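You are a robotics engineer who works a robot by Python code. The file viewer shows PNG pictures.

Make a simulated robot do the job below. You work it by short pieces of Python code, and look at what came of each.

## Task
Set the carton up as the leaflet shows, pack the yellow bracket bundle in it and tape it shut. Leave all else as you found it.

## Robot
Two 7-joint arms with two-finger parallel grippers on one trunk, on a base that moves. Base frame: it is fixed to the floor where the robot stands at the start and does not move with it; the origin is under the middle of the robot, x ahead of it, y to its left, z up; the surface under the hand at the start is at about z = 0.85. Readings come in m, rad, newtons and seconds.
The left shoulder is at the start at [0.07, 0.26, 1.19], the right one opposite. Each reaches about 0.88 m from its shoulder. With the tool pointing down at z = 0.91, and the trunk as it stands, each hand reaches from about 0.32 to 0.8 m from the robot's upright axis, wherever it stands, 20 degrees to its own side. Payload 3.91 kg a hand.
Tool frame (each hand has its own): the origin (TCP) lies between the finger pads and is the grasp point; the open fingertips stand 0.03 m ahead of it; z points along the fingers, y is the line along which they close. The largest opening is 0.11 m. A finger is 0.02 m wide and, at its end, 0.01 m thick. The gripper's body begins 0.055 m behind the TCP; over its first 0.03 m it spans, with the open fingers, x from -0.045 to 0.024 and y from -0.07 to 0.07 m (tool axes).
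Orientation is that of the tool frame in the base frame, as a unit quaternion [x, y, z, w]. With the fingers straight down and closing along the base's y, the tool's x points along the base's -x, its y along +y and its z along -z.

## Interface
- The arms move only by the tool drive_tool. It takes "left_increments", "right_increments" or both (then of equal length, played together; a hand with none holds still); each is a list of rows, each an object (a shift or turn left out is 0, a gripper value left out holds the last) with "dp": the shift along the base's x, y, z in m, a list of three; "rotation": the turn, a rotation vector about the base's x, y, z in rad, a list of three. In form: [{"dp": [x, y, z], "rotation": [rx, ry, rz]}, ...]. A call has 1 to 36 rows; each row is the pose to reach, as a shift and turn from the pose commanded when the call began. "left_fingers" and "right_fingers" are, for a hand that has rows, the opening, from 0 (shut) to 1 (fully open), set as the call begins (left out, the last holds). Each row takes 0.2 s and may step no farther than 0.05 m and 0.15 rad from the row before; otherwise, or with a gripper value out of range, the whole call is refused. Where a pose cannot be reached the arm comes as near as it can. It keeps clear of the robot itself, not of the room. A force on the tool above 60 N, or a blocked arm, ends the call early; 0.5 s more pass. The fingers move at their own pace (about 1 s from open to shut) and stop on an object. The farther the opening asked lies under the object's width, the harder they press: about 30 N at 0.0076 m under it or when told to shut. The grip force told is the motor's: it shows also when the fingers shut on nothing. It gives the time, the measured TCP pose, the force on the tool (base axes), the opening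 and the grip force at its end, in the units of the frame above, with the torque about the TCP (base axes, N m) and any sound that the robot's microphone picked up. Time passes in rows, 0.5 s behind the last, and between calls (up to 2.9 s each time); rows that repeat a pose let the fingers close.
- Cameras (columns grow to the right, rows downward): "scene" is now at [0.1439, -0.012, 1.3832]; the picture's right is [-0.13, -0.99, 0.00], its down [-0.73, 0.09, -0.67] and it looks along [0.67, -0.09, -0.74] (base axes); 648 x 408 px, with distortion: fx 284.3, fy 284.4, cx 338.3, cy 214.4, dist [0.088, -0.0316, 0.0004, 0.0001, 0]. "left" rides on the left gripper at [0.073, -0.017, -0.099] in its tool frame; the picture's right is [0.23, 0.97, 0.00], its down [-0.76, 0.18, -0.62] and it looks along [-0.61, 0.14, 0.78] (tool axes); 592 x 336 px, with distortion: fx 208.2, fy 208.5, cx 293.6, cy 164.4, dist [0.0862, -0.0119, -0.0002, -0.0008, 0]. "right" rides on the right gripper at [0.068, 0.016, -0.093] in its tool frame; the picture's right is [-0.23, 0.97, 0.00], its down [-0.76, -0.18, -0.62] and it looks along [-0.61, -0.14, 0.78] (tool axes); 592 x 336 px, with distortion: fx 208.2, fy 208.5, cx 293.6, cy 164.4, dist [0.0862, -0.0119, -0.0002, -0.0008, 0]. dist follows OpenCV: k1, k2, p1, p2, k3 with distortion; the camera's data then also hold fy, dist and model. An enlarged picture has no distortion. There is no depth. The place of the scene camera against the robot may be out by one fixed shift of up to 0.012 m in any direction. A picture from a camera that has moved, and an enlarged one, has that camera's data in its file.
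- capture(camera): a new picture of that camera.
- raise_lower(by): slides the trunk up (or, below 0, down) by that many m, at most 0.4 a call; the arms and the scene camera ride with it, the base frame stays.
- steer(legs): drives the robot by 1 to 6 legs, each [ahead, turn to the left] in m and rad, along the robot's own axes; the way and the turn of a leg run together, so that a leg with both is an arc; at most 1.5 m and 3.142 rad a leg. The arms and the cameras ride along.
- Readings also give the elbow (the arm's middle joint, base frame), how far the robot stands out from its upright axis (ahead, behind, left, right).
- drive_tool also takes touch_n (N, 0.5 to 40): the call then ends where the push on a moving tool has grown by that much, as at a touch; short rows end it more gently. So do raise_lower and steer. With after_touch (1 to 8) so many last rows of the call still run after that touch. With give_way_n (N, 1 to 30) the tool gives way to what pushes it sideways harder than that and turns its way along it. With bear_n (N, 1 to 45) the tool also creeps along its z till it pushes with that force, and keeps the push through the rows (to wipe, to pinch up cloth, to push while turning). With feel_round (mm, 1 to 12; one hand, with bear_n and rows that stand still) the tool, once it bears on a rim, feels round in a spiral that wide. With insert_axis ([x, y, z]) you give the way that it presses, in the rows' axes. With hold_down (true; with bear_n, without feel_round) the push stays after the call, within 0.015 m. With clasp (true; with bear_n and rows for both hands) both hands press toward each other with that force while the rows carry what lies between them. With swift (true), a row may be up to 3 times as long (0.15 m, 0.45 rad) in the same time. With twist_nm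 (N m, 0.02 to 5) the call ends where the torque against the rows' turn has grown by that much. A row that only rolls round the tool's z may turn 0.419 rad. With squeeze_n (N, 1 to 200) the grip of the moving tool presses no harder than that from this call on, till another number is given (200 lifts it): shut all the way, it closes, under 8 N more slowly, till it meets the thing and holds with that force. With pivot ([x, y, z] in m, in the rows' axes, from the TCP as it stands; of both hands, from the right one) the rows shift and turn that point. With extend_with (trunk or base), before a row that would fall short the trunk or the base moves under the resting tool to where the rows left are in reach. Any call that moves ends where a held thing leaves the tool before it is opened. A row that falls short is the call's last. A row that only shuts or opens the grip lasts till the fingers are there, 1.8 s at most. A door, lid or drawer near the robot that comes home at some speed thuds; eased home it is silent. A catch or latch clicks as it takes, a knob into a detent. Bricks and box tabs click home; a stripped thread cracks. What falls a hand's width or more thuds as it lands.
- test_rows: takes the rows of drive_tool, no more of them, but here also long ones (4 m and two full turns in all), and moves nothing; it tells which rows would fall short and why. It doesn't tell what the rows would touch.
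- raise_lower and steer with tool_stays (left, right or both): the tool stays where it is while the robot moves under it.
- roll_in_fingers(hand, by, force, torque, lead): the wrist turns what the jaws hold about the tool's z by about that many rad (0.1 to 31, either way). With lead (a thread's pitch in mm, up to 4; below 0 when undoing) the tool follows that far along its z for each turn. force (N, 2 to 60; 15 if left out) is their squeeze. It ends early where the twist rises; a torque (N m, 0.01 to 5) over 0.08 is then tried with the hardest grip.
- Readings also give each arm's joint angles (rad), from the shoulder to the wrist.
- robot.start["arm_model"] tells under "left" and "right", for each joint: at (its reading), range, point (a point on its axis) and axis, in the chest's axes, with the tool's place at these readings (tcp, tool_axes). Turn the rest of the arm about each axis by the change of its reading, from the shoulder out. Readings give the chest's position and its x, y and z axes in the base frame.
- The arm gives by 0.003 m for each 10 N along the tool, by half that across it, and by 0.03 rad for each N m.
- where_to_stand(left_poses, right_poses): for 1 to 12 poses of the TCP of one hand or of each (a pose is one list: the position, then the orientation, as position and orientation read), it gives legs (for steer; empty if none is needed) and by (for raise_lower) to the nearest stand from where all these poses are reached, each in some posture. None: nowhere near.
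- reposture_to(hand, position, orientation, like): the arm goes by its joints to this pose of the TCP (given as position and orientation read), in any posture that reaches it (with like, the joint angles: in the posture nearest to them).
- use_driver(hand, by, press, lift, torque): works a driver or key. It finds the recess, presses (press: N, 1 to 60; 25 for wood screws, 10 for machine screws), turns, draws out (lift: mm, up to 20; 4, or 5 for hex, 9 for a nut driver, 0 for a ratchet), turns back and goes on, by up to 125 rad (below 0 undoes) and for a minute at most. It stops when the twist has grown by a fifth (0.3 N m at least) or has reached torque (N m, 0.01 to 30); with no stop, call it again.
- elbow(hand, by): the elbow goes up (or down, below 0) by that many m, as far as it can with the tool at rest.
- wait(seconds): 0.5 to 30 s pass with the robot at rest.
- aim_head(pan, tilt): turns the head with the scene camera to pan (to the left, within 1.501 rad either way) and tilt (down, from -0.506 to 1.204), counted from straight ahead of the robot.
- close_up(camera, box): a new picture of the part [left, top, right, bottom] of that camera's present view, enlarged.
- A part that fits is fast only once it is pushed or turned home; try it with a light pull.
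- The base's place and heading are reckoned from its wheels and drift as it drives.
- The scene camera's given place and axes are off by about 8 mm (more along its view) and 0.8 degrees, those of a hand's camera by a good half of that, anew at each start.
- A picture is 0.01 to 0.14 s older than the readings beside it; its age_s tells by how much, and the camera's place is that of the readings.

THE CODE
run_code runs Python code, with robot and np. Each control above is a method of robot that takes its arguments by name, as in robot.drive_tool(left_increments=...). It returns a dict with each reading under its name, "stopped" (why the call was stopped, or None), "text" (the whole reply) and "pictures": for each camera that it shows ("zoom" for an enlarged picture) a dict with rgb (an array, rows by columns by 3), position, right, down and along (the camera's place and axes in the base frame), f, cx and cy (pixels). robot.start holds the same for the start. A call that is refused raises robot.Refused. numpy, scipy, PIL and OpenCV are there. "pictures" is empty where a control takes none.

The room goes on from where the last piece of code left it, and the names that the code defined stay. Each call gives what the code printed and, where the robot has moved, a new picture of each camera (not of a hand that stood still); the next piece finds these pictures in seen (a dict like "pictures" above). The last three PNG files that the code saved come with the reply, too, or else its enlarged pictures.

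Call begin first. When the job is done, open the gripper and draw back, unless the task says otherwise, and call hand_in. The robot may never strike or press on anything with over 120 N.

Request:
begin()

```text
The code runs in /workdir/runs/start0.
time: 0.0
left_position: [0.5674, 0.2103, 1.0197]
left_orientation: [0.0, 1.0, 0.0, 0.0]
left_contact_force: [-0.7, -0.7, -1.0]
left_ft_torque: [-0.02, -0.03, 0.0]
left_opening: 0.1099
left_gripper_force: 0.0
left_joint angles: [1.906, 0.428, -1.829, 1.555, -1.459, 0.305, 2.677]
left_elbow: [0.4122, 0.3915, 1.3005]
right_position: [0.5628, -0.2874, 1.0377]
right_orientation: [-0.001, 1.0, 0.0, 0.0]
right_contact_force: [-0.4, 1.0, 0.9]
right_ft_torque: [0.03, 0.0, 0.0]
right_opening: 0.1104
right_gripper_force: 0.1
right_joint angles: [1.984, 0.574, -1.913, 1.58, -1.459, 0.344, 2.536]
right_elbow: [0.3797, -0.4414, 1.3136]
trunk travel left (down, up): [-0.7, 0.24]
robot x, y, heading: [0.0013, 0.002, 0.002]
stands out: [0.619, 0.284, 0.465, 0.52]
chest position: [0.0007, -0.0002, 1.1903]
chest axes: [[1.0, 0.0, -0.0002], [0.0, 1.0, 0.0], [0.0002, 0.0, 1.0]]
head pan, tilt: [-0.127, 0.831]
at 0 s; pictures: scene, right, left
```

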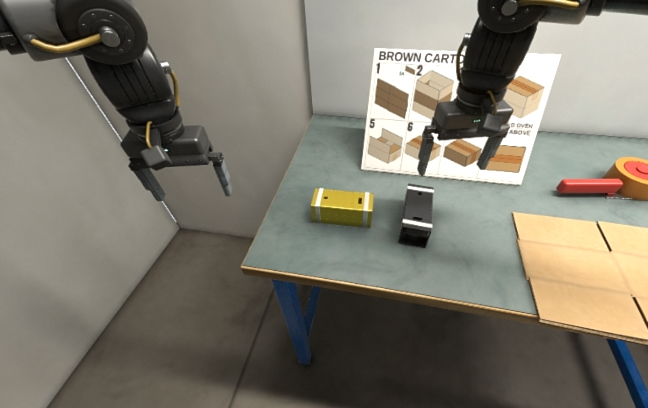

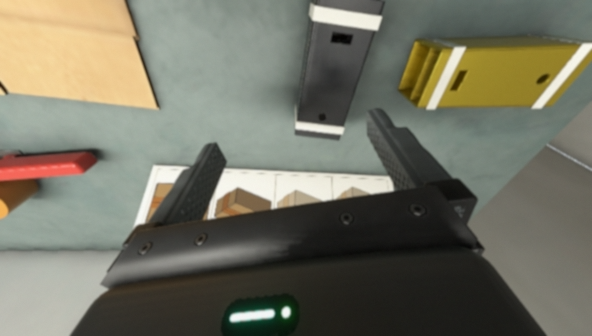

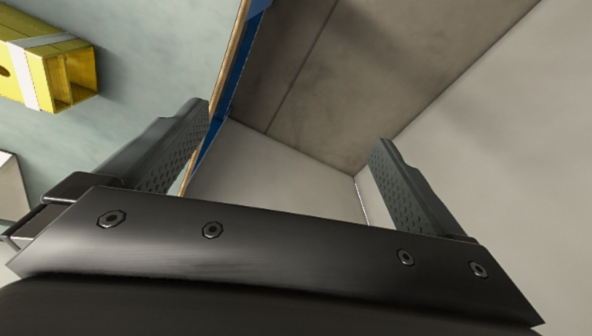

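```python
import numpy as np, cv2
from PIL import Image
print(robot.start.keys())
print(robot.start['arm_model'])
r=robot.drive_tool(right_increments=[{"dp":[-0.02*i,0.0,0.015*i]} for i in range(1,9)])
print(r['text'])
r=robot.aim_head(pan=-0.55,tilt=0.75)
print(r['text'])
```

```text
dict_keys(['stopped', 'text', 'time', 'left_position', 'left_orientation', 'left_contact_force', 'left_ft_torque', 'left_opening', 'left_gripper_force', 'left_joint angles', 'left_elbow', 'right_position', 'right_orientation', 'right_contact_force', 'right_ft_torque', 'right_opening', 'right_gripper_force', 'right_joint angles', 'right_elbow', 'trunk travel left (down, up)', 'robot x, y, heading', 'stands out', 'chest position', 'chest axes', 'head pan, tilt', 'pictures', 'arm_model'])
{'left': {'at': [1.90503, 0.42743, -1.82963, 1.55579, -1.45997, 0.30543, 2.67664], 'range': [[-1.15192, 2.96706], [-0.40143, 2.56563], [-2.56563, 2.56563], [0.03491, 2.51327], [-1.46608, 1.46608], [-2.00713, 2.00713], [-3.00197, 3.00197]], 'point': [[0.0698, 0.1878, 0.0001], [0.0698, 0.2602, 0.0001], [0.1673, 0.3072, 0.034], [0.4094, 0.3898, 0.1097], [0.5461, 0.2003, 0.0945], [0.5669, 0.2108, 0.0205], [0.5669, 0.2108, -0.0345]], 'axis': [[0.0, -1.0, 0.0], [-0.3283, 0.0, 0.9446], [-0.8596, -0.4145, -0.2987], [0.2171, 0.233, -0.948], [-0.8526, -0.4276, -0.3003], [-0.4484, 0.8938, 0.0003], [0.0004, -0.0001, 1.0]], 'slides': [False, False, False, False, False, False, False], 'tcp': [0.5668, 0.2108, -0.1695], 'tool_axes': [[-1.0, 0.0, 0.0004], [0.0, 1.0, 0.0001], [-0.0004, 0.0001, -1.0]]}, 'right': {'at': [1.98426, 0.57421, -1.91253, 1.5797, -1.45997, 0.34313, 2.53579], 'range': [[-1.15192, 2.96706], [-0.40143, 2.56563], [-2.56563, 2.56563], [0.03491, 2.51327], [-1.46608, 1.46608], [-2.00713, 2.00713], [-3.00197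, 3.00197]], 'point': [[0.0698, -0.1877, 0.0001], [0.0698, -0.2601, 0.0001], [0.157, -0.3218, 0.0384], [0.3794, -0.4411, 0.1247], [0.5418, -0.273, 0.1109], [0.5633, -0.2879, 0.0379], [0.5633, -0.2879, -0.0171]], 'axis': [[0.0, -1.0, 0.0], [0.402, 0.0, -0.9157], [0.7688, -0.5431, 0.3375], [-0.212, 0.2814, 0.9359], [0.7741, -0.5361, 0.3366], [0.5693, 0.8221, 0.0], [0.0001, -0.0001, -1.0]], 'slides': [False, False, False, False, False, False, False], 'tcp': [0.5633, -0.2879, -0.1521], 'tool_axes': [[-1.0, -0.0001, -0.0001], [-0.0001, 1.0, -0.0001], [0.0001, -0.0001, -1.0]]}}
time: 2.2
left_position: [0.5679, 0.2104, 1.0192]
left_orientation: [0.0, 1.0, 0.0, 0.0]
left_contact_force: [0.2, -1.1, 0.4]
left_ft_torque: [0.0, 0.02, -0.02]
left_opening: 0.1099
left_gripper_force: 0.2
left_joint angles: [1.902, 0.428, -1.831, 1.555, -1.459, 0.304, 2.676]
left_elbow: [0.4122, 0.3915, 1.3005]
right_position: [0.4028, -0.2878, 1.157]
right_orientation: [-0.001, 1.0, 0.0, 0.0]
right_contact_force: [-0.4, 0.0, -0.2]
right_ft_torque: [0.03, 0.01, 0.01]
right_opening: 0.1104
right_gripper_force: 0.0
right_joint angles: [2.581, 0.7, -2.128, 2.194, -1.269, 0.684, 2.953]
right_elbow: [0.2471, -0.4841, 1.4417]
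right joints allow a turn about the tool's z of: [0.0, -5.934]
trunk travel left (down, up): [-0.7, 0.24]
robot x, y, heading: [0.0013, 0.002, 0.002]
stands out: [0.619, 0.284, 0.465, 0.562]
chest position: [-0.0001, 0.0013, 1.1896]
chest axes: [[1.0, 0.0, -0.0006], [0.0, 1.0, -0.0001], [0.0006, 0.0001, 1.0]]
head pan, tilt: [-0.127, 0.831]
time: 3.5
left_position: [0.5676, 0.2103, 1.0196]
left_orientation: [0.0, 1.0, 0.0, 0.0]
left_contact_force: [0.1, -0.6, 0.1]
left_ft_torque: [0.03, -0.02, 0.02]
left_opening: 0.1099
left_gripper_force: 0.1
left_joint angles: [1.904, 0.428, -1.831, 1.555, -1.459, 0.304, 2.676]
left_elbow: [0.4122, 0.3915, 1.3005]
right_position: [0.4026, -0.2879, 1.157]
right_orientation: [-0.001, 1.0, 0.0, 0.0]
right_contact_force: [0.0, -0.5, -0.3]
right_ft_torque: [0.02, 0.03, 0.03]
right_opening: 0.1104
right_gripper_force: 0.0
right_joint angles: [2.58, 0.7, -2.128, 2.192, -1.271, 0.684, 2.951]
right_elbow: [0.2471, -0.4841, 1.4417]
trunk travel left (down, up): [-0.7, 0.24]
robot x, y, heading: [0.0013, 0.002, 0.002]
stands out: [0.619, 0.284, 0.465, 0.562]
chest position: [-0.0005, 0.0011, 1.1896]
chest axes: [[1.0, 0.0, -0.0002], [0.0, 1.0, 0.0], [0.0002, 0.0, 1.0]]
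head pan, tilt: [-0.55, 0.75]
at 4 s; pictures: scene, right
```

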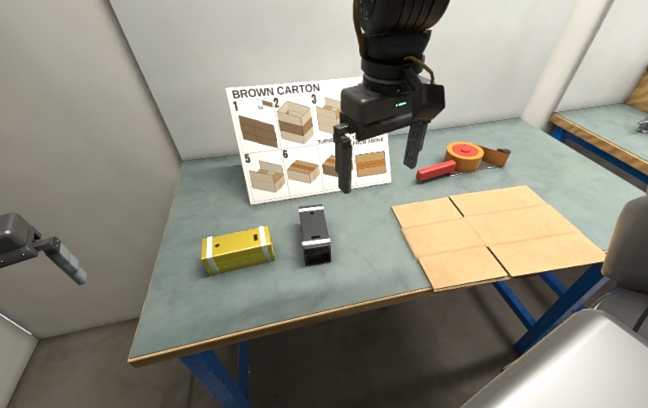

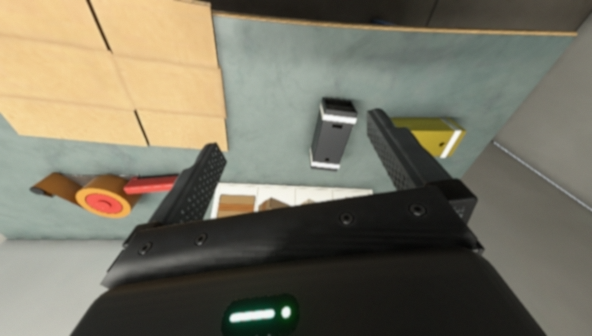

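```python
r=robot.drive_tool(right_increments=[{"dp":[-0.005*i,-0.025*i,0.0]} for i in range(1,9)])
print(r['text'])
r=robot.aim_head(pan=-0.45,tilt=0.65)
c=robot.capture('scene')
Image.fromarray(c['pictures']['scene']['rgb']).save('s.png')
```

```text
time: 5.4
left_position: [0.5677, 0.2104, 1.0195]
left_orientation: [0.0, 1.0, 0.0, 0.0]
left_contact_force: [0.0, 0.9, -0.1]
left_ft_torque: [0.01, 0.01, 0.0]
left_opening: 0.1099
left_gripper_force: 0.0
left_joint angles: [1.904, 0.428, -1.831, 1.555, -1.459, 0.305, 2.676]
left_elbow: [0.4092, 0.3914, 1.298]
right_position: [0.3731, -0.4462, 1.1584]
right_orientation: [-0.001, 1.0, 0.0, 0.0]
right_contact_force: [-0.4, 0.7, 0.2]
right_ft_torque: [-0.03, 0.01, -0.01]
right_opening: 0.1104
right_gripper_force: 0.1
right_joint angles: [2.896, 0.951, -2.56, 2.101, -1.459, 0.648, 2.398]
right_elbow: [0.1496, -0.5567, 1.4086]
right hand out of reach, approached as far as the arm can: row 7 (row 7: joint 3, 5 at its end (1 is at the shoulder); short by 0.017 m and 0.0 rad)
right joints allow a turn about the tool's z of: [0.524, -5.411]
trunk travel left (down, up): [-0.7, 0.24]
robot x, y, heading: [0.0013, 0.002, 0.002]
stands out: [0.619, 0.284, 0.465, 0.642]
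chest position: [0.0004, 0.0003, 1.1912]
chest axes: [[1.0, 0.0, -0.0003], [0.0, 1.0, -0.0001], [0.0003, 0.0001, 1.0]]
head pan, tilt: [-0.55, 0.75]
Traceback (most recent call last):
  File "code2", line 5, in <module>
    c=robot.capture('scene')
TypeError: Robot.__getattr__.<locals>.call() takes 0 positional arguments but 1 was given
at 6 s; pictures: scene, right
```

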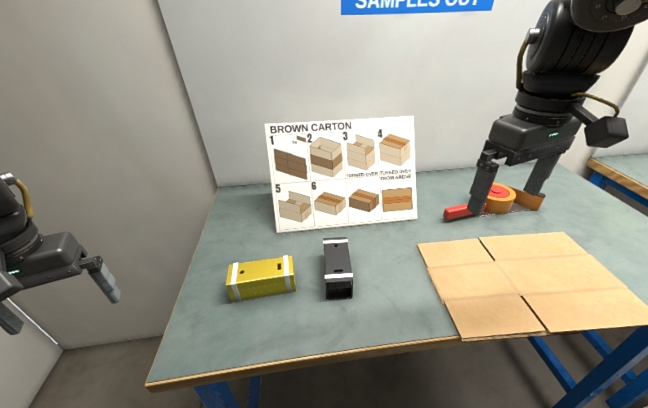

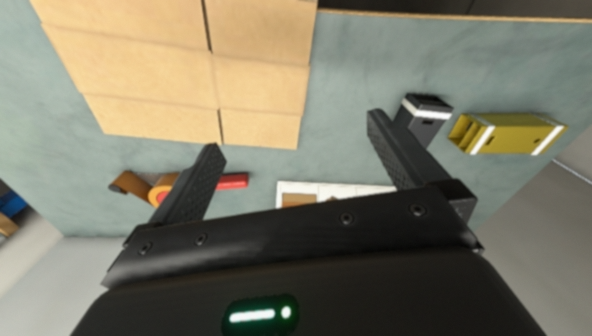

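```python
def zoom(cam,box,name=None):
    c=robot.close_up(camera=cam,box=list(box))
    p=c['pictures']['zoom']
    if name: Image.fromarray(p['rgb']).save(name)
    return p
p=zoom('scene',[255,110,430,235],'a.png')
print(p['rgb'].shape,{k:v for k,v in p.items() if k!='rgb'})
p=zoom('scene',[262,125,347,185],'b.png')
p=zoom('scene',[337,120,422,185],'c.png')
```

```text
(411, 648, 3) {'position': array([ 0.1444, -0.046 ,  1.4013]), 'right': array([-4.375e-01, -8.992e-01, -1.000e-04]), 'down': array([-0.5442,  0.2648, -0.7961]), 'along': array([ 0.7159, -0.3482, -0.6052]), 'f': 942.4, 'cx': 310.3, 'cy': 342.2, 'age_s': 0.017}
at 6 s; pictures: a.png, b.png, c.png
```

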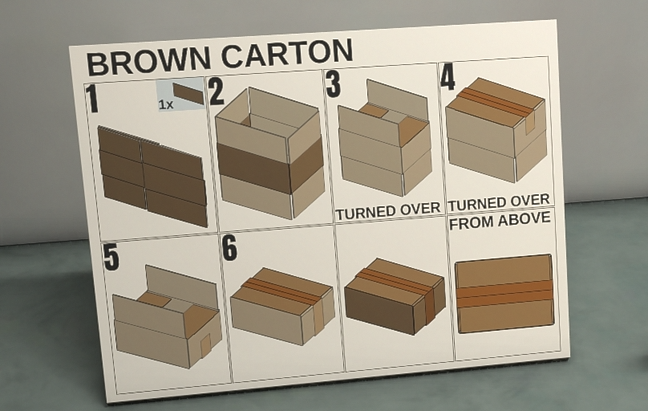

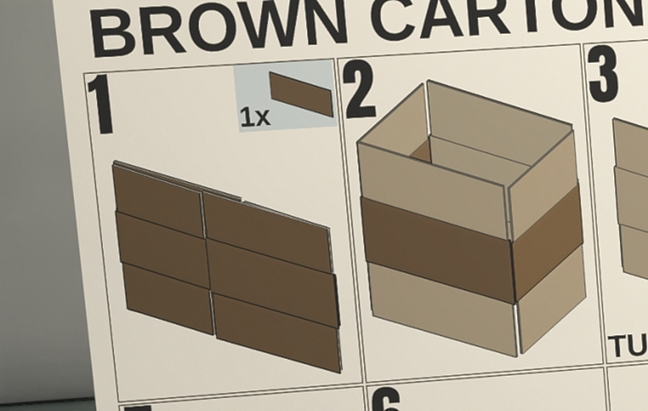

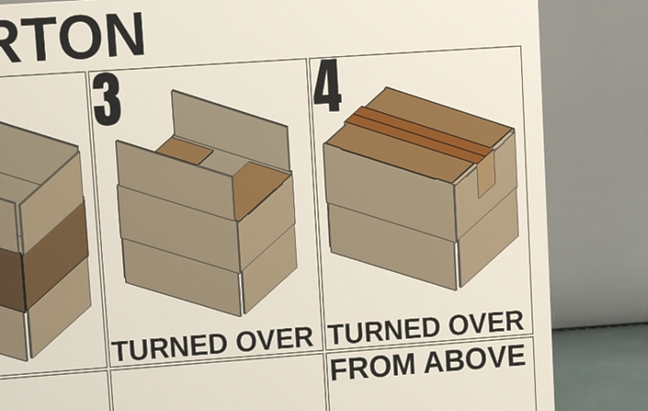

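```python
p=zoom('scene',[270,175,350,230],'a.png')
p=zoom('scene',[342,172,422,227],'b.png')
p=zoom('scene',[410,215,648,350],'c.png')
```

```text
at 6 s; pictures: a.png, b.png, c.png
```

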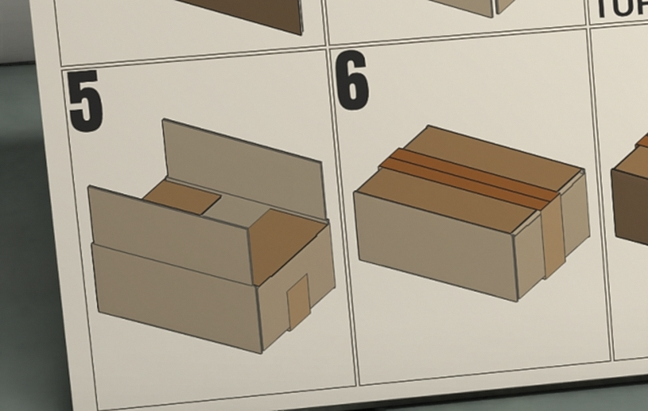

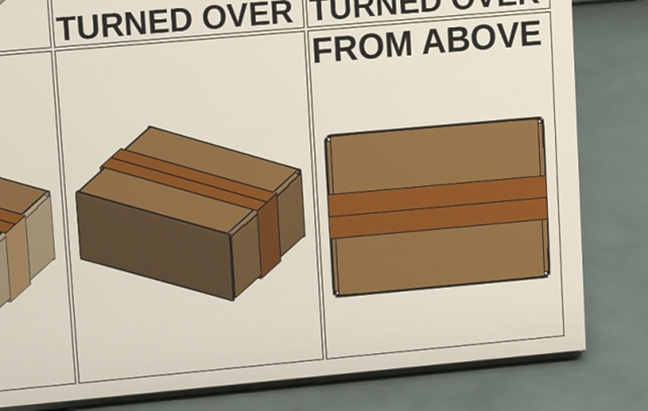

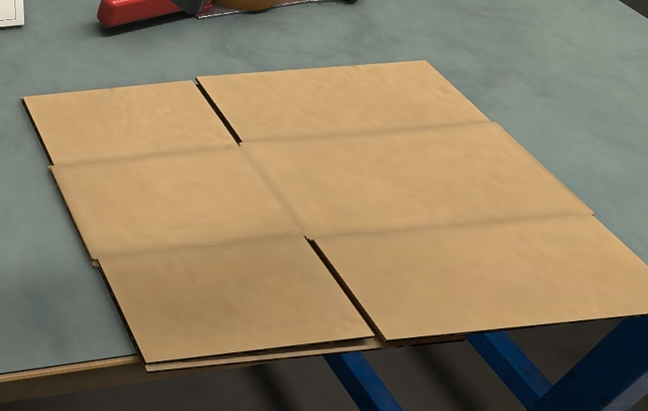

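```python
from scipy.spatial.transform import Rotation as R
DIST={'scene':np.array([0.088,-0.0316,0.0004,0.0001,0]),'left':np.array([0.0862,-0.0119,-0.0002,-0.0008,0]),'right':np.array([0.0862,-0.0119,-0.0002,-0.0008,0])}
def camK(p):
    return np.array([[p['f'],0,p['cx']],[0,p.get('fy',p['f']),p['cy']],[0,0,1.]])
def camR(p): return np.stack([p['right'],p['down'],p['along']],1)
def ray(p,u,v):
    d=np.array(p.get('dist',[0,0,0,0,0]),float)
    x=cv2.undistortPoints(np.array([[[u,v]]],float),camK(p),d)[0,0]
    w=camR(p)@np.array([x[0],x[1],1.]); return np.array(p['position']),w/np.linalg.norm(w)
def onz(p,u,v,z):
    o,d=ray(p,u,v); return o+d*(z-o[2])/d[2]
def onplane(p,u,v,pt,n):
    o,d=ray(p,u,v); n=np.array(n,float); return o+d*((np.array(pt)-o)@n)/(d@n)
def proj(p,X):
    X=np.atleast_2d(np.array(X,float)); c=(X-np.array(p['position']))@camR(p)
    d=np.array(p.get('dist',[0,0,0,0,0]),float)
    uv,_=cv2.projectPoints(c,np.zeros(3),np.zeros(3),camK(p),d); return uv[:,0]
def tri(*obs):
    A=np.zeros((3,3));b=np.zeros(3);rs=[]
    for p,u,v in obs:
        o,d=ray(p,u,v);M=np.eye(3)-np.outer(d,d);A+=M;b+=M@o;rs.append((o,M))
    X=np.linalg.solve(A,b); return X,[float(np.linalg.norm(M@(X-o))) for o,M in rs]
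def cap(cam,name=None):
    p=robot.capture(camera=cam)['pictures'][cam]
    if name: Image.fromarray(p['rgb']).save(name)
    return p
np.set_printoptions(precision=4,suppress=True)
s0=cap('scene'); print({k:v for k,v in s0.items() if k!='rgb'})
for n,uv in dict(tl=(146,385),tfront=(455,337),tback=(218,186),c1=(418,243),c2=(564,232),c3=(461,340),slot=(481,238),slot2=(549,334),yel=(228,302),yel2=(295,291),leaf1=(277,232),leaf2=(417,218),gun=(446,221)).items():
    print(n,onz(s0,*uv,0.85))
r=robot.drive_tool(right_increments=[{"dp":[0.002*i,0.03*i,0.0]} for i in range(1,9)])
r=robot.aim_head(pan=-0.9,tilt=0.6)
cap('scene','a.png')
r=robot.aim_head(pan=-1.5,tilt=0.6)
cap('scene','b.png')
r=robot.aim_head(pan=1.2,tilt=0.6)
cap('scene','c.png')
r=robot.aim_head(pan=-0.9,tilt=0.6)
```

```text
{'position': array([ 0.1444, -0.046 ,  1.4013]), 'right': array([-0.4375, -0.8992, -0.0001]), 'down': array([-0.5442,  0.2648, -0.7961]), 'along': array([ 0.7159, -0.3482, -0.6052]), 'f': 284.3, 'cx': 338.3, 'cy': 214.4, 'fy': 284.4, 'dist': array([ 0.088 , -0.0316,  0.0004,  0.0001,  0.    ]), 'model': 'radial', 'age_s': 0.017}
tl [0.5015 0.1534 0.85  ]
tfront [ 0.3278 -0.3961  0.85  ]
tback [ 1.1406 -0.0453  0.85  ]
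c1 [ 0.5791 -0.5066  0.85  ]
c2 [ 0.4402 -0.9065  0.85  ]
c3 [ 0.3182 -0.4022  0.85  ]
slot [ 0.52   -0.6789  0.85  ]
slot2 [ 0.2557 -0.5699  0.85  ]
yel [0.6125 0.0023 0.85  ]
yel2 [ 0.5736 -0.1415  0.85  ]
leaf1 [ 0.7986 -0.163   0.85  ]
leaf2 [ 0.672  -0.5766  0.85  ]
gun [ 0.6216 -0.6462  0.85  ]
at 16 s; pictures: scene, right, a.png, b.png, c.png
```

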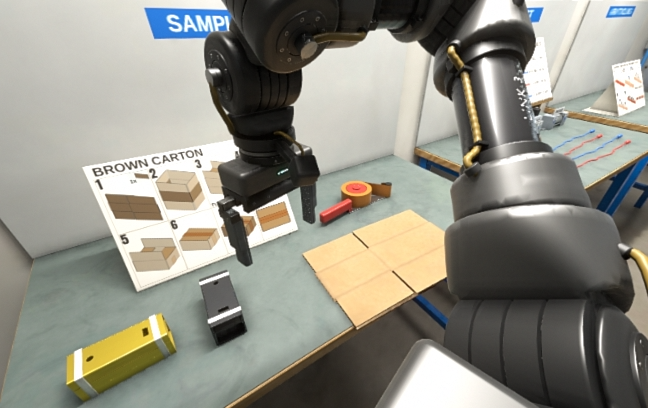

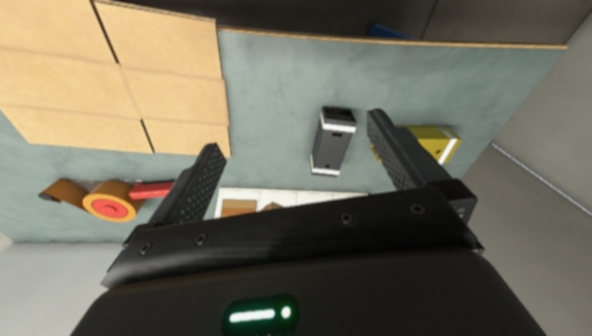

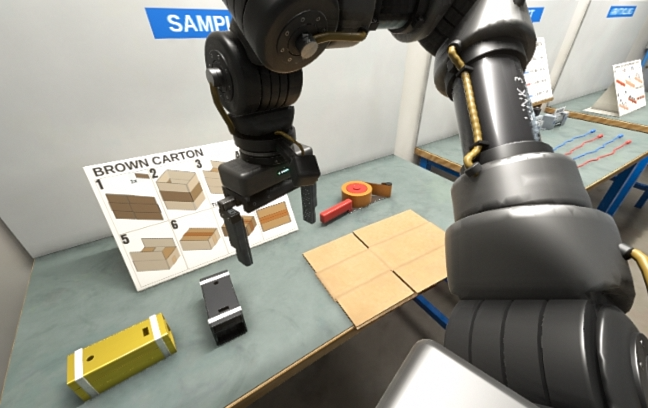

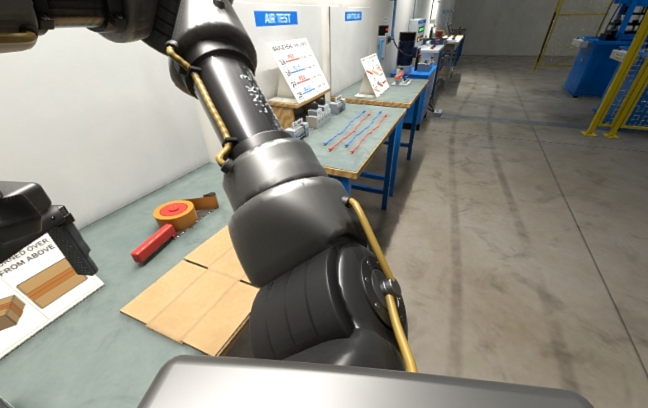

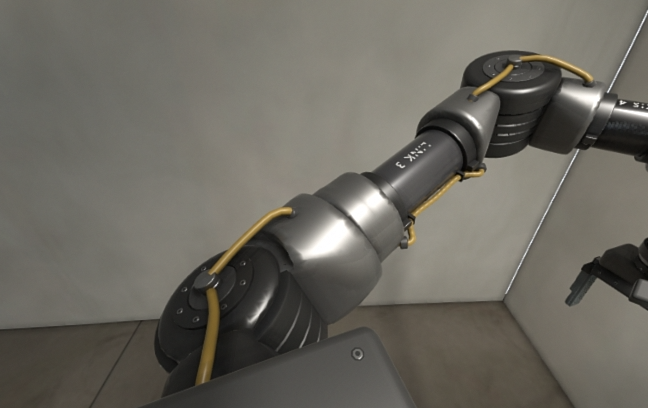

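```python
def brief(r,keys=('left','right')):
    out=[f"t={r['time']} stopped={r['stopped']}"]
    for h in keys:
        out.append(f"{h}: p={np.array(r[h+'_position'])} q={np.array(r[h+'_orientation'])} F={r[h+'_contact_force']} T={r[h+'_ft_torque']} open={r[h+'_opening']} gf={r[h+'_gripper_force']}\n    j={r[h+'_joint angles']} el={r[h+'_elbow']}")
    for l in r['text'].split('\n'):
        if not any(l.startswith(k) for k in ('time','left_','right_','trunk travel','robot x','stands out','chest','head pan')): out.append('  >> '+l)
    print('\n'.join(out))
r=robot.drive_tool(left_increments=[{"dp":[-0.012*i,0.005*i,0.012*i]} for i in range(1,9)],right_increments=[{"dp":[0.01*i,-0.005*i,-0.004*i]} for i in range(1,9)])
brief(r)
r=robot.steer(legs=[[0,-1.877],[0.48,0],[0,1.571]])
print(r['text'])
r=robot.aim_head(pan=0,tilt=0.8)
```

```text
t=18.5 stopped=None
left: p=[0.4729 0.2519 1.1165] q=[0. 1. 0. 0.] F=[-0.3, -0.6, 0.5] T=[0.02, -0.02, 0.01] open=0.1099 gf=0.0
    j=[2.351, 0.571, -2.079, 1.986, -1.269, 0.565, 2.904] el=[0.3175, 0.4417, 1.411]
right: p=[ 0.4643 -0.3266  1.1252] q=[0.001 1.    0.001 0.001] F=[0.0, 0.7, -0.6] T=[-0.01, 0.03, 0.0] open=0.1104 gf=0.2
    j=[2.443, 0.716, -2.194, 1.981, -1.326, 0.572, 2.705] el=[0.2788, -0.4893, 1.4109]
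  >> left joints allow a turn about the tool's z of: [5.934, 0.0]
  >> right joints allow a turn about the tool's z of: [0.175, -5.76]
time: 29.8
left_position: [0.3831, -0.3756, 1.1166]
left_orientation: [0.165, 0.986, 0.0, -0.001]
left_contact_force: [-0.3, -0.1, -0.2]
left_ft_torque: [0.01, 0.02, -0.01]
left_opening: 0.1099
left_gripper_force: 0.0
left_joint angles: [2.347, 0.572, -2.075, 1.984, -1.272, 0.565, 2.902]
left_elbow: [0.3023, -0.1445, 1.4136]
right_position: [0.1882, -0.9183, 1.125]
right_orientation: [0.166, 0.986, 0.0, 0.0]
right_contact_force: [-0.4, -0.6, -0.4]
right_ft_torque: [-0.03, 0.0, -0.01]
right_opening: 0.1104
right_gripper_force: 0.2
right_joint angles: [2.44, 0.714, -2.19, 1.981, -1.33, 0.574, 2.705]
right_elbow: [-0.0394, -1.0136, 1.4094]
trunk travel left (down, up): [-0.701, 0.239]
robot x, y, heading: [-0.144, -0.4584, -0.332]
stands out: [0.52, 0.284, 0.518, 0.569]
chest position: [-0.1441, -0.4598, 1.1909]
chest axes: [[0.9455, -0.3256, -0.0001], [0.3256, 0.9455, 0.0005], [0.0, -0.0005, 1.0]]
head pan, tilt: [-0.901, 0.6]
at 31 s; pictures: scene, right, left
```

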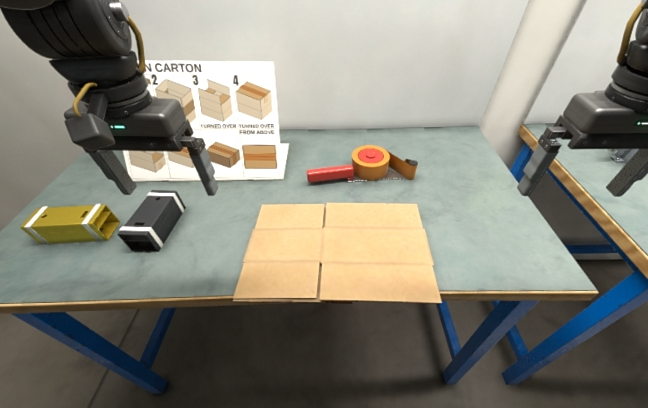

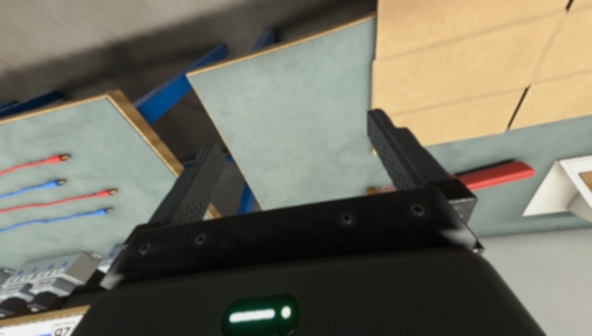

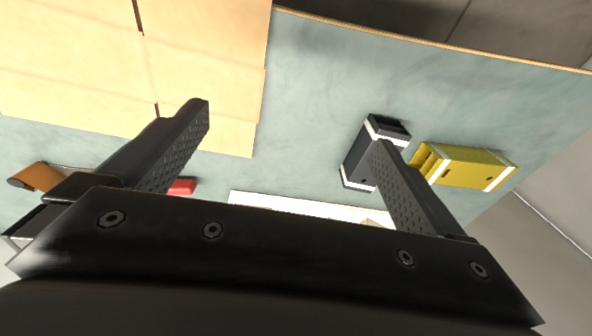

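```python
s1=cap('scene')
pa=zoom('scene',[300,125,425,200],'a.png')
pb=zoom('scene',[222,190,452,315],'b.png')
pc=zoom('scene',[10,170,210,270],'c.png')
for n,uv in dict(fl=(2,305),fr=(596,292),br=(479,127),f2=(200,301),f3=(450,293)).items():
    print(n,onz(s1,*uv,0.85))
```

```text
fl [0.4708 0.0127 0.85  ]
fr [ 0.116  -1.0946  0.85  ]
br [ 0.741  -1.3052  0.85  ]
f2 [ 0.3513 -0.3382  0.85  ]
f3 [ 0.2022 -0.8205  0.85  ]
at 31 s; pictures: a.png, b.png, c.png
```

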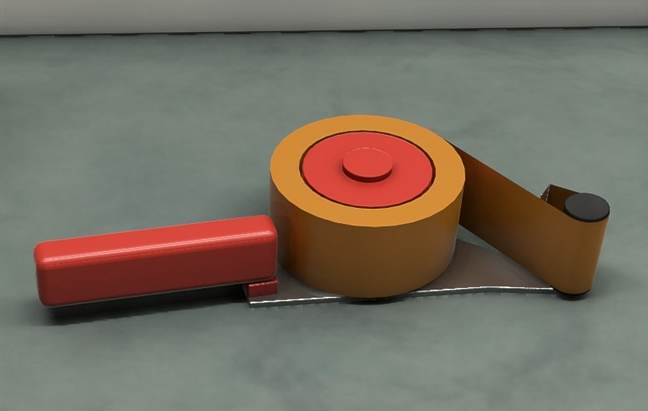

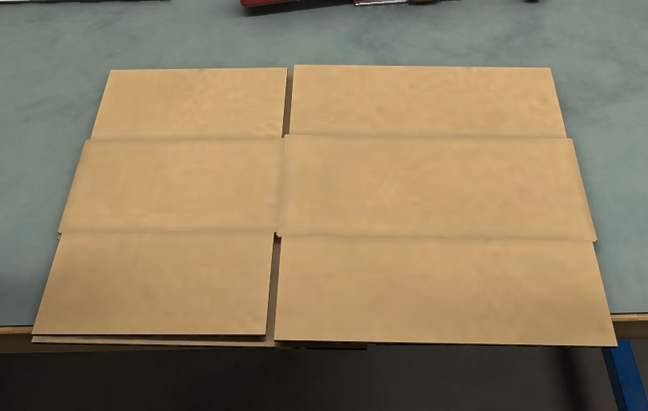

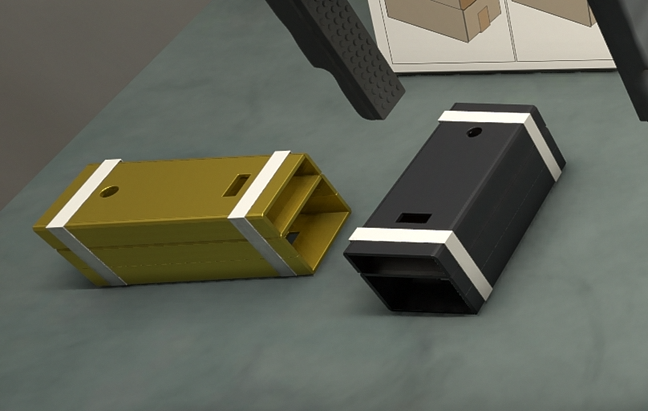

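```python
from scipy.spatial.transform import Slerp
TH=-0.310; O=np.array([-0.144,-0.4584,0.])
RW=R.from_euler('z',TH)
def toW(X): return RW.inv().apply(np.array(X,float)-O)
def toB(X): return RW.apply(np.array(X,float))+O
def vW(v): return RW.inv().apply(np.array(v,float))
def vB(v): return RW.apply(np.array(v,float))
def Wz(p,u,v,z): return toW(onz(p,u,v,z))
def Wpl(p,u,v,pt,n): return toW(onplane(p,u,v,toB(pt),vB(n)))
def Wproj(p,X): return proj(p,toB(X))
def Wtri(*obs):
    X,e=tri(*obs); return toW(X),np.round(e,4)
def ori(z,y=None,x=None):
    z=np.array(z,float);z/=np.linalg.norm(z)
    if y is not None:
        y=np.array(y,float);y-=z*(y@z);y/=np.linalg.norm(y);x=np.cross(y,z)
    else:
        x=np.array(x,float);x-=z*(x@z);x/=np.linalg.norm(x);y=np.cross(z,x)
    return R.from_matrix(np.stack([x,y,z],1))
DOWN=ori([0,0,-1],[0,1,0])
def Rz(a): return R.from_euler('z',a,degrees=True)
def Rx(a): return R.from_euler('x',a,degrees=True)
def Ry(a): return R.from_euler('y',a,degrees=True)
LAST=[None]; CMD={}
def meas(h,r=None):
    r=r or LAST[0]
    return toW(r[h+'_position']), RW.inv()*R.from_quat(r[h+'_orientation'])
def sync(r,hands=('left','right')):
    LAST[0]=r
    for h in hands: CMD[h]=meas(h,r)
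def show(r=None,hands=('left','right')):
    r=r or LAST[0]
    out=[f"t={r['time']} stopped={r['stopped']}"]
    for h in hands:
        p,q=meas(h,r);M=q.as_matrix()
        out.append(f"{h}: p={np.round(p,4)} z={np.round(M[:,2],2)} y={np.round(M[:,1],2)} F={np.round(vW(r[h+'_contact_force']),1)} T={np.round(vW(r[h+'_ft_torque']),2)} open={r[h+'_opening']} gf={r[h+'_gripper_force']}\n    j={r[h+'_joint angles']} el={np.round(toW(r[h+'_elbow']),3)}")
    for l in r['text'].split('\n'):
        if not any(l.startswith(k) for k in ('time','left_','right_','trunk travel','robot x','stands out','chest','head pan')) and 'joints allow' not in l: out.append('  >> '+l)
    print('\n'.join(out))
def interp(a,b,n):
    (p0,q0),(p1,q1)=a,b
    rv=(q1*q0.inv()).as_rotvec()
    return [(p0+(p1-p0)*k/n, R.from_rotvec(rv*k/n)*q0) for k in range(1,n+1)]
def nsteps(a,b,step,rstep):
    return max(1,int(np.ceil(max(np.linalg.norm(b[0]-a[0])/step,(b[1]*a[1].inv()).magnitude()/rstep)-1e-9)))
def rows_of(h,poses):
    p0,q0=CMD[h]
    return [{"dp":[float(x) for x in vB(p-p0)],"rotation":[float(x) for x in vB((q*q0.inv()).as_rotvec())]} for p,q in poses]
def play(L=None,Rr=None,lf=None,rf=None,quiet=False,**kw):
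    n=max(len(L) if L else 0,len(Rr) if Rr else 0)
    P={}
    if L: P['left']=L+[L[-1]]*(n-len(L))
    if Rr: P['right']=Rr+[Rr[-1]]*(n-len(Rr))
    i=0
    while i<n:
        a=dict(kw)
        for h in P: a[h+'_increments']=rows_of(h,P[h][i:i+36])
        if i==0:
            if lf is not None: a['left_fingers']=float(lf)
            if rf is not None: a['right_fingers']=float(rf)
        r=robot.drive_tool(**a); LAST[0]=r
        bad=r['stopped'] or 'out of reach' in r['text'] or 'short by' in r['text']
        for h in P:
            CMD[h]=P[h][i:i+36][-1]
            if bad or 'bear_n' in kw or 'give_way_n' in kw: CMD[h]=meas(h,r)
        if bad: break
        i+=36
    if not quiet or bad: show(r,tuple(P))
    return r
def path(h,*wps,step=0.03,rstep=0.12,start=None):
    cur=start or CMD[h];out=[]
    for w in wps:
        p,q=w if isinstance(w,tuple) else (w,None)
        nxt=(cur[0] if p is None else np.array(p,float),cur[1] if q is None else q)
        out+=interp(cur,nxt,nsteps(cur,nxt,step,rstep));cur=nxt
    return out
def go(h,*wps,f=None,step=0.03,rstep=0.12,**kw):
    P=path(h,*wps,step=step,rstep=rstep)
    return play(L=P,lf=f,**kw) if h=='left' else play(Rr=P,rf=f,**kw)
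def grip(h,f,n=5,**kw):
    P=[CMD[h]]*n
    return play(L=P,lf=f,**kw) if h=='left' else play(Rr=P,rf=f,**kw)
def test(h,*wps):
    P=path(h,*wps,step=0.15,rstep=0.4)
    r=robot.test_rows(**{h+'_increments':rows_of(h,P)}); print(r['text']); return r
def repost(h,p,q,like=None):
    a=dict(hand=h,position=[float(x) for x in toB(p)],orientation=[float(x) for x in (RW*q).as_quat()])
    if like is not None: a['like']=[float(x) for x in like]
    r=robot.reposture_to(**a); sync(r,(h,)); show(r,(h,)); return r
r=robot.wait(seconds=0.5); sync(r); show()
for n,uv in dict(fl=(2,305),fr=(596,292),br=(479,127),leaf1=(131,181),leaf2=(284,179)).items(): print(n,Wz(s1,*uv,0.85))
for n,uv in dict(bl=(110,70),br=(551,68),slotb=(290,67),l1=(85,139),l2=(58,233),r1=(573,138),r2=(596,240),m1=(283,136),m2=(277,235),fl=(33,334),fr=(616,346),fm=(270,338)).items(): print(n,Wz(pb,*uv,0.858))
for n,(uv,z) in dict(hend=((40,245),0.89),hend2=((272,222),0.89),roll=((367,160),0.91),roller=((587,206),0.905),rollerb=((572,292),0.853),pl=((250,304),0.853)).items(): print(n,Wz(pa,*uv,z))
```

```text
t=31.9 stopped=None
left: p=[0.477  0.2398 1.1165] z=[-0. -0. -1.] y=[ 0.02  1.   -0.  ] F=[ 0.4 -0.1 -0.4] T=[0.01 0.   0.02] open=0.1099 gf=0.1
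    j=[2.347, 0.572, -2.075, 1.984, -1.272, 0.565, 2.902] el=[0.329 0.435 1.414]
right: p=[ 0.4565 -0.3364  1.1251] z=[ 0.  0. -1.] y=[0.02 1.   0.  ] F=[-0.1  0.4 -0.2] T=[-0.01 -0.   -0.01] open=0.1104 gf=0.0
    j=[2.44, 0.714, -2.19, 1.981, -1.33, 0.574, 2.705] el=[ 0.269 -0.497  1.409]
fl [0.4418 0.6362 0.85  ]
fr [ 0.4417 -0.5265  0.85  ]
br [ 1.1011 -0.5364  0.85  ]
leaf1 [0.8166 0.5738 0.85  ]
leaf2 [0.8208 0.1429 0.85  ]
bl [0.7032 0.1881 0.858 ]
br [ 0.6965 -0.2271  0.858 ]
slotb [0.7035 0.0189 0.858 ]
l1 [0.617  0.1956 0.858 ]
l2 [0.5192 0.1985 0.858 ]
r1 [ 0.6086 -0.2273  0.858 ]
r2 [ 0.5032 -0.2206  0.858 ]
m1 [0.6166 0.0242 0.858 ]
m2 [0.5135 0.0272 0.858 ]
fl [0.4333 0.1983 0.858 ]
fr [ 0.4149 -0.2121  0.858 ]
fm [0.4264 0.0303 0.858 ]
hend [0.8084 0.0688 0.89  ]
hend2 [ 0.8267 -0.06    0.89  ]
roll [ 0.8566 -0.1147  0.91  ]
roller [ 0.8169 -0.2323  0.905 ]
rollerb [ 0.8067 -0.2314  0.853 ]
pl [ 0.8001 -0.0473  0.853 ]
at 32 s; pictures: scene
```

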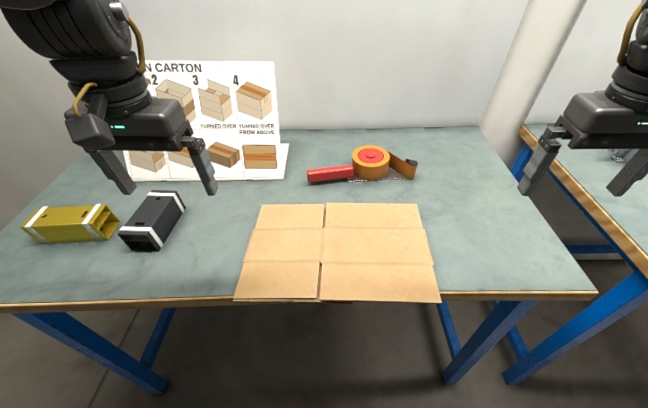

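```python
q1=Rz(90)*DOWN
q2=ori([0.5,0,-0.87],x=[1,0,0.5])
test('right',([0.55,-0.25,1.1],q1),([0.70,-0.17,1.03],q2))
```

```text
right hand would fall short: row 9 (row 9: joint 5, 7 at its end (1 is at the shoulder); short by 0.013 m and 2.234 rad; another posture of the arm reaches the last pose; with extend_with the robot looks for a place from which the rows are in reach)
at 32 s; pictures: scene
```

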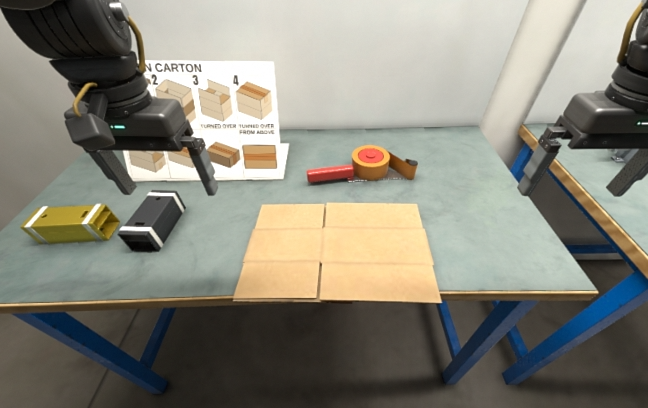

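```python
def play(L=None,Rr=None,lf=None,rf=None,quiet=False,**kw):
    n=max(len(L) if L else 0,len(Rr) if Rr else 0)
    P={}
    if L: P['left']=L+[L[-1]]*(n-len(L))
    if Rr: P['right']=Rr+[Rr[-1]]*(n-len(Rr))
    i=0
    while i<n:
        m=min(36,n-i)
        for h in P:
            for k in range(m):
                if (P[h][i+k][1]*CMD[h][1].inv()).magnitude()>2.4: m=min(m,max(k,1)); break
        a=dict(kw)
        for h in P: a[h+'_increments']=rows_of(h,P[h][i:i+m])
        if i==0:
            if lf is not None: a['left_fingers']=float(lf)
            if rf is not None: a['right_fingers']=float(rf)
        r=robot.drive_tool(**a); LAST[0]=r
        bad=bool(r['stopped']) or 'out of reach' in r['text'] or 'short by' in r['text']
        for h in P:
            CMD[h]=P[h][i+m-1]
            if bad or 'bear_n' in kw or 'give_way_n' in kw: CMD[h]=meas(h,r)
        if bad: break
        i+=m
    r['bad']=bad
    if not quiet or bad: show(r,tuple(P))
    return r
AM=robot.start['arm_model']
def rotm(a,t):
    K=np.array([[0,-a[2],a[1]],[a[2],0,-a[0]],[-a[1],a[0],0]]);return np.eye(3)+np.sin(t)*K+(1-np.cos(t))*K@K
MOD={h:dict(at=np.array(AM[h]['at']),rng=np.array(AM[h]['range']),pt=np.array(AM[h]['point']),ax=np.array(AM[h]['axis'])/np.linalg.norm(AM[h]['axis'],axis=1)[:,None],tcp=np.array(AM[h]['tcp']),R=np.array(AM[h]['tool_axes']).T) for h in AM}
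def fk(h,q):
    m=MOD[h];Rm=np.eye(3);t=np.zeros(3);pts=[];axs=[]
    for i in range(7):
        pts.append(Rm@m['pt'][i]+t);axs.append(Rm@m['ax'][i])
        A=rotm(m['ax'][i],q[i]-m['at'][i]);t=t+Rm@(m['pt'][i]-A@m['pt'][i]);Rm=Rm@A
    return Rm@m['tcp']+t,Rm@m['R'],np.array(pts),np.array(axs)
def chest(r=None):
    r=r or LAST[0]
    return toW(r['chest position']), RW.inv().as_matrix()@np.array(r['chest axes']).T
def fkW(h,q,ch=None):
    c,C=ch or chest();p,Rm,pts,_=fk(h,q);return c+C@p,C@Rm,pts@C.T+c
def ik(h,p,q,q0,ch=None,it=80,marg=0.03,center=0.02):
    c,C=ch or chest();pt=C.T@(np.array(p)-c);Rt=C.T@q.as_matrix();m=MOD[h];x=np.array(q0,float)
    lo=m['rng'][:,0]+marg;hi=m['rng'][:,1]-marg;mid=(lo+hi)/2;half=(hi-lo)/2
    for k in range(it):
        pp,Rm,pts,axs=fk(h,x)
        e=np.r_[pt-pp,0.3*R.from_matrix(Rt@Rm.T).as_rotvec()]
        if np.linalg.norm(e)<2e-4 and (center==0 or k>15): break
        J=np.r_[np.cross(axs,pp-pts).T,0.3*axs.T]
        act=np.ones(7)
        for _ in range(3):
            Ja=J*act;Ji=Ja.T@np.linalg.inv(Ja@Ja.T+1e-4*np.eye(6));d=Ji@e
            if center and k<it-20: d+=act*((np.eye(7)-Ji@Ja)@(-center*8*((x-mid)/half)**5))
            bl=((x<=lo+1e-6)&(d<0))|((x>=hi-1e-6)&(d>0))
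            if not (bl&(act>0)).any(): break
            act[bl]=0
        s=np.abs(d).max()
        if s>0.3:d*=0.3/s
        x=np.clip(x+d,lo,hi)
    pp,Rm,_,_=fk(h,x)
    return x,np.linalg.norm(pt-pp),R.from_matrix(Rt@Rm.T).magnitude()
def iks(h,p,q,n=12,ch=None,pr=True):
    m=MOD[h];rs=np.random.RandomState(0);out=[]
    for k in range(n):
        q0=np.array(LAST[0][h+'_joint angles']) if k==0 else rs.uniform(m['rng'][:,0]*0.8,m['rng'][:,1]*0.8)
        x,a,b=ik(h,p,q,q0,ch)
        if a<0.002 and b<0.01 and all(np.abs(x-o).max()>0.4 for o in out): out.append(x)
    if pr:
        for x in out: print(np.round(x,2),'marg',round(float(np.minimum(x-m['rng'][:,0],m['rng'][:,1]-x).min()),2),'el',np.round(fkW(h,x,ch)[2][3],2))
        if not out: print('none')
    return out
for h in ('left','right'): print(fkW(h,LAST[0][h+'_joint angles'])[0],meas(h)[0])
iks('right',[0.70,-0.17,1.03],q2)
r=go('right',([0.55,-0.27,1.08],q1),([0.70,-0.17,1.03],q2))
```

```text
[0.4771 0.2396 1.1169] [0.477  0.2398 1.1165]
[ 0.4558 -0.337   1.1256] [ 0.4565 -0.3364  1.1251]
[ 1.05  0.04 -0.65  1.38  1.04 -1.98  2.69] marg 0.03 el [ 0.4  -0.27  1.02]
[ 1.73  0.31 -1.6   1.3  -1.33 -0.28 -0.63] marg 0.14 el [ 0.43 -0.36  1.25]
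[ 0.97 -0.25  0.22  1.41 -0.91 -1.96 -2.38] marg 0.05 el [ 0.39 -0.18  1.01]
t=38.5 stopped=None
right: p=[ 0.702  -0.1709  1.0311] z=[ 0.5  -0.   -0.87] y=[ 0.   -1.    0.01] F=[ 0.1 -0.2  0.9] T=[ 0.01 -0.02  0.02] open=0.1104 gf=0.0
    j=[2.014, 0.22, -2.201, 1.407, -0.911, 0.028, -0.377] el=[ 0.408 -0.326  1.334]
at 38 s; pictures: scene, right
```

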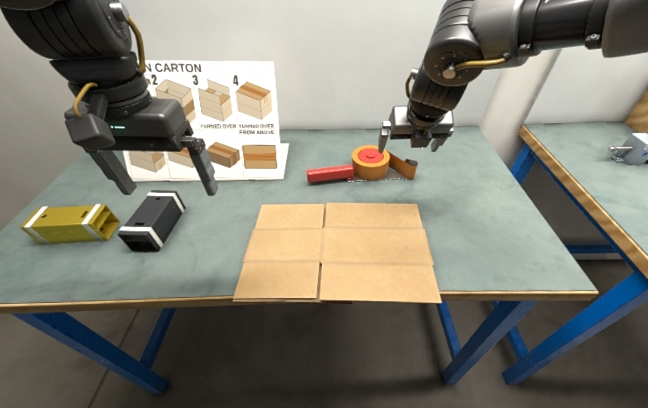

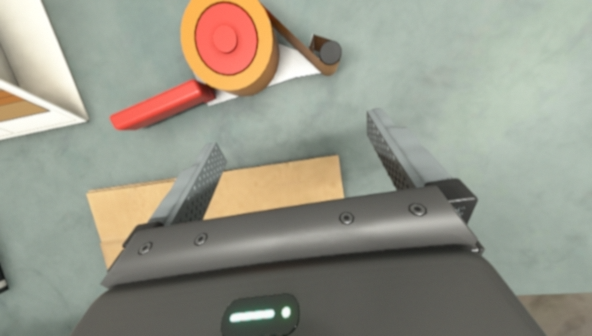

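```python
g1=zoom('right',[100,0,360,147],'a.png')
r=go('right',([0.80,-0.19,1.0],q2))
g2=cap('right')
print(Wproj(g2,[[0.81,-0.232,0.88],[0.85,-0.115,0.88]]))
u,v=Wproj(g2,[0.82,-0.22,0.88])[0]
g2z=zoom('right',[u-60,v-40,u+60,v+30],'b.png')
```

```text
t=40.0 stopped=None
right: p=[ 0.8001 -0.1914  1.0008] z=[ 0.5  -0.   -0.87] y=[ 0. -1.  0.] F=[ 0.6 -0.6  0.9] T=[-0.01  0.03  0.02] open=0.1104 gf=0.0
    j=[1.777, 0.04, -2.217, 0.677, -0.887, 0.269, -0.756] el=[ 0.437 -0.262  1.253]
[[340.3329 129.5702]
 [230.5048 114.4413]]
at 40 s; pictures: scene, right, a.png, b.png
```

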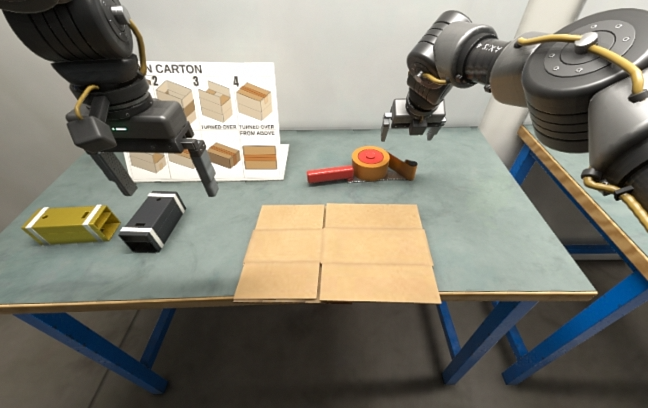

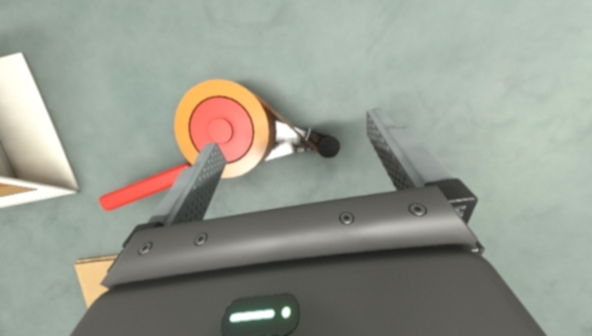

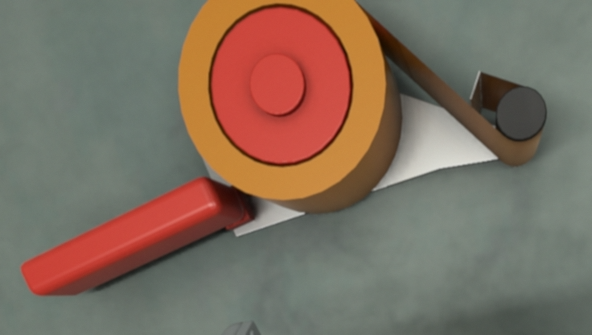

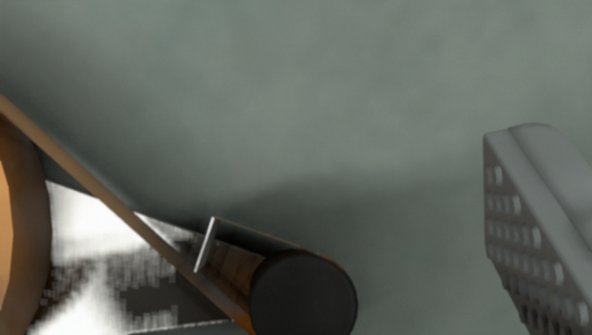

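```python
r=go('right',([0.775,-0.20,0.97],q2))
g3=cap('right')
u,v=Wproj(g3,[0.812,-0.215,0.89])[0]
g3z=zoom('right',[u-65,v-37,u+65,v+37],'a.png')
r=go('right',([0.76,-0.05,1.0],q2))
g4=cap('right')
g4z=zoom('right',[130,0,490,204],'b.png')
r=go('right',([0.77,-0.32,0.97],Rz(25)*q2))
g5=cap('right')
u,v=Wproj(g5,[0.812,-0.215,0.88])[0]
g5z=zoom('right',[u-65,v-37,u+65,v+37],'c.png')
```

```text
t=40.9 stopped=None
right: p=[ 0.7749 -0.1993  0.971 ] z=[ 0.5  -0.   -0.87] y=[ 0. -1.  0.] F=[0.1 0.1 0.1] T=[ 0.01 -0.02 -0.03] open=0.1104 gf=0.2
    j=[1.778, 0.161, -2.152, 0.944, -0.871, 0.087, -0.684] el=[ 0.438 -0.306  1.252]
t=42.6 stopped=None
right: p=[ 0.7601 -0.0506  0.9992] z=[ 0.5  -0.   -0.87] y=[ 0. -1.  0.] F=[-0.4 -0.1  0. ] T=[ 0.02  0.02 -0.02] open=0.1104 gf=0.0
    j=[1.78, -0.171, -2.115, 0.705, -1.011, 0.152, -0.588] el=[ 0.43  -0.178  1.251]
t=45.1 stopped=None
right: p=[ 0.7692 -0.3192  0.9704] z=[ 0.45  0.21 -0.87] y=[ 0.42 -0.91  0.  ] F=[0.4 0.8 0.5] T=[ 0.    0.   -0.04] open=0.1104 gf=0.1
    j=[1.782, 0.433, -2.201, 0.944, -0.672, 0.367, -1.269] el=[ 0.413 -0.406  1.247]
at 45 s; pictures: scene, right, a.png, b.png, c.png
```

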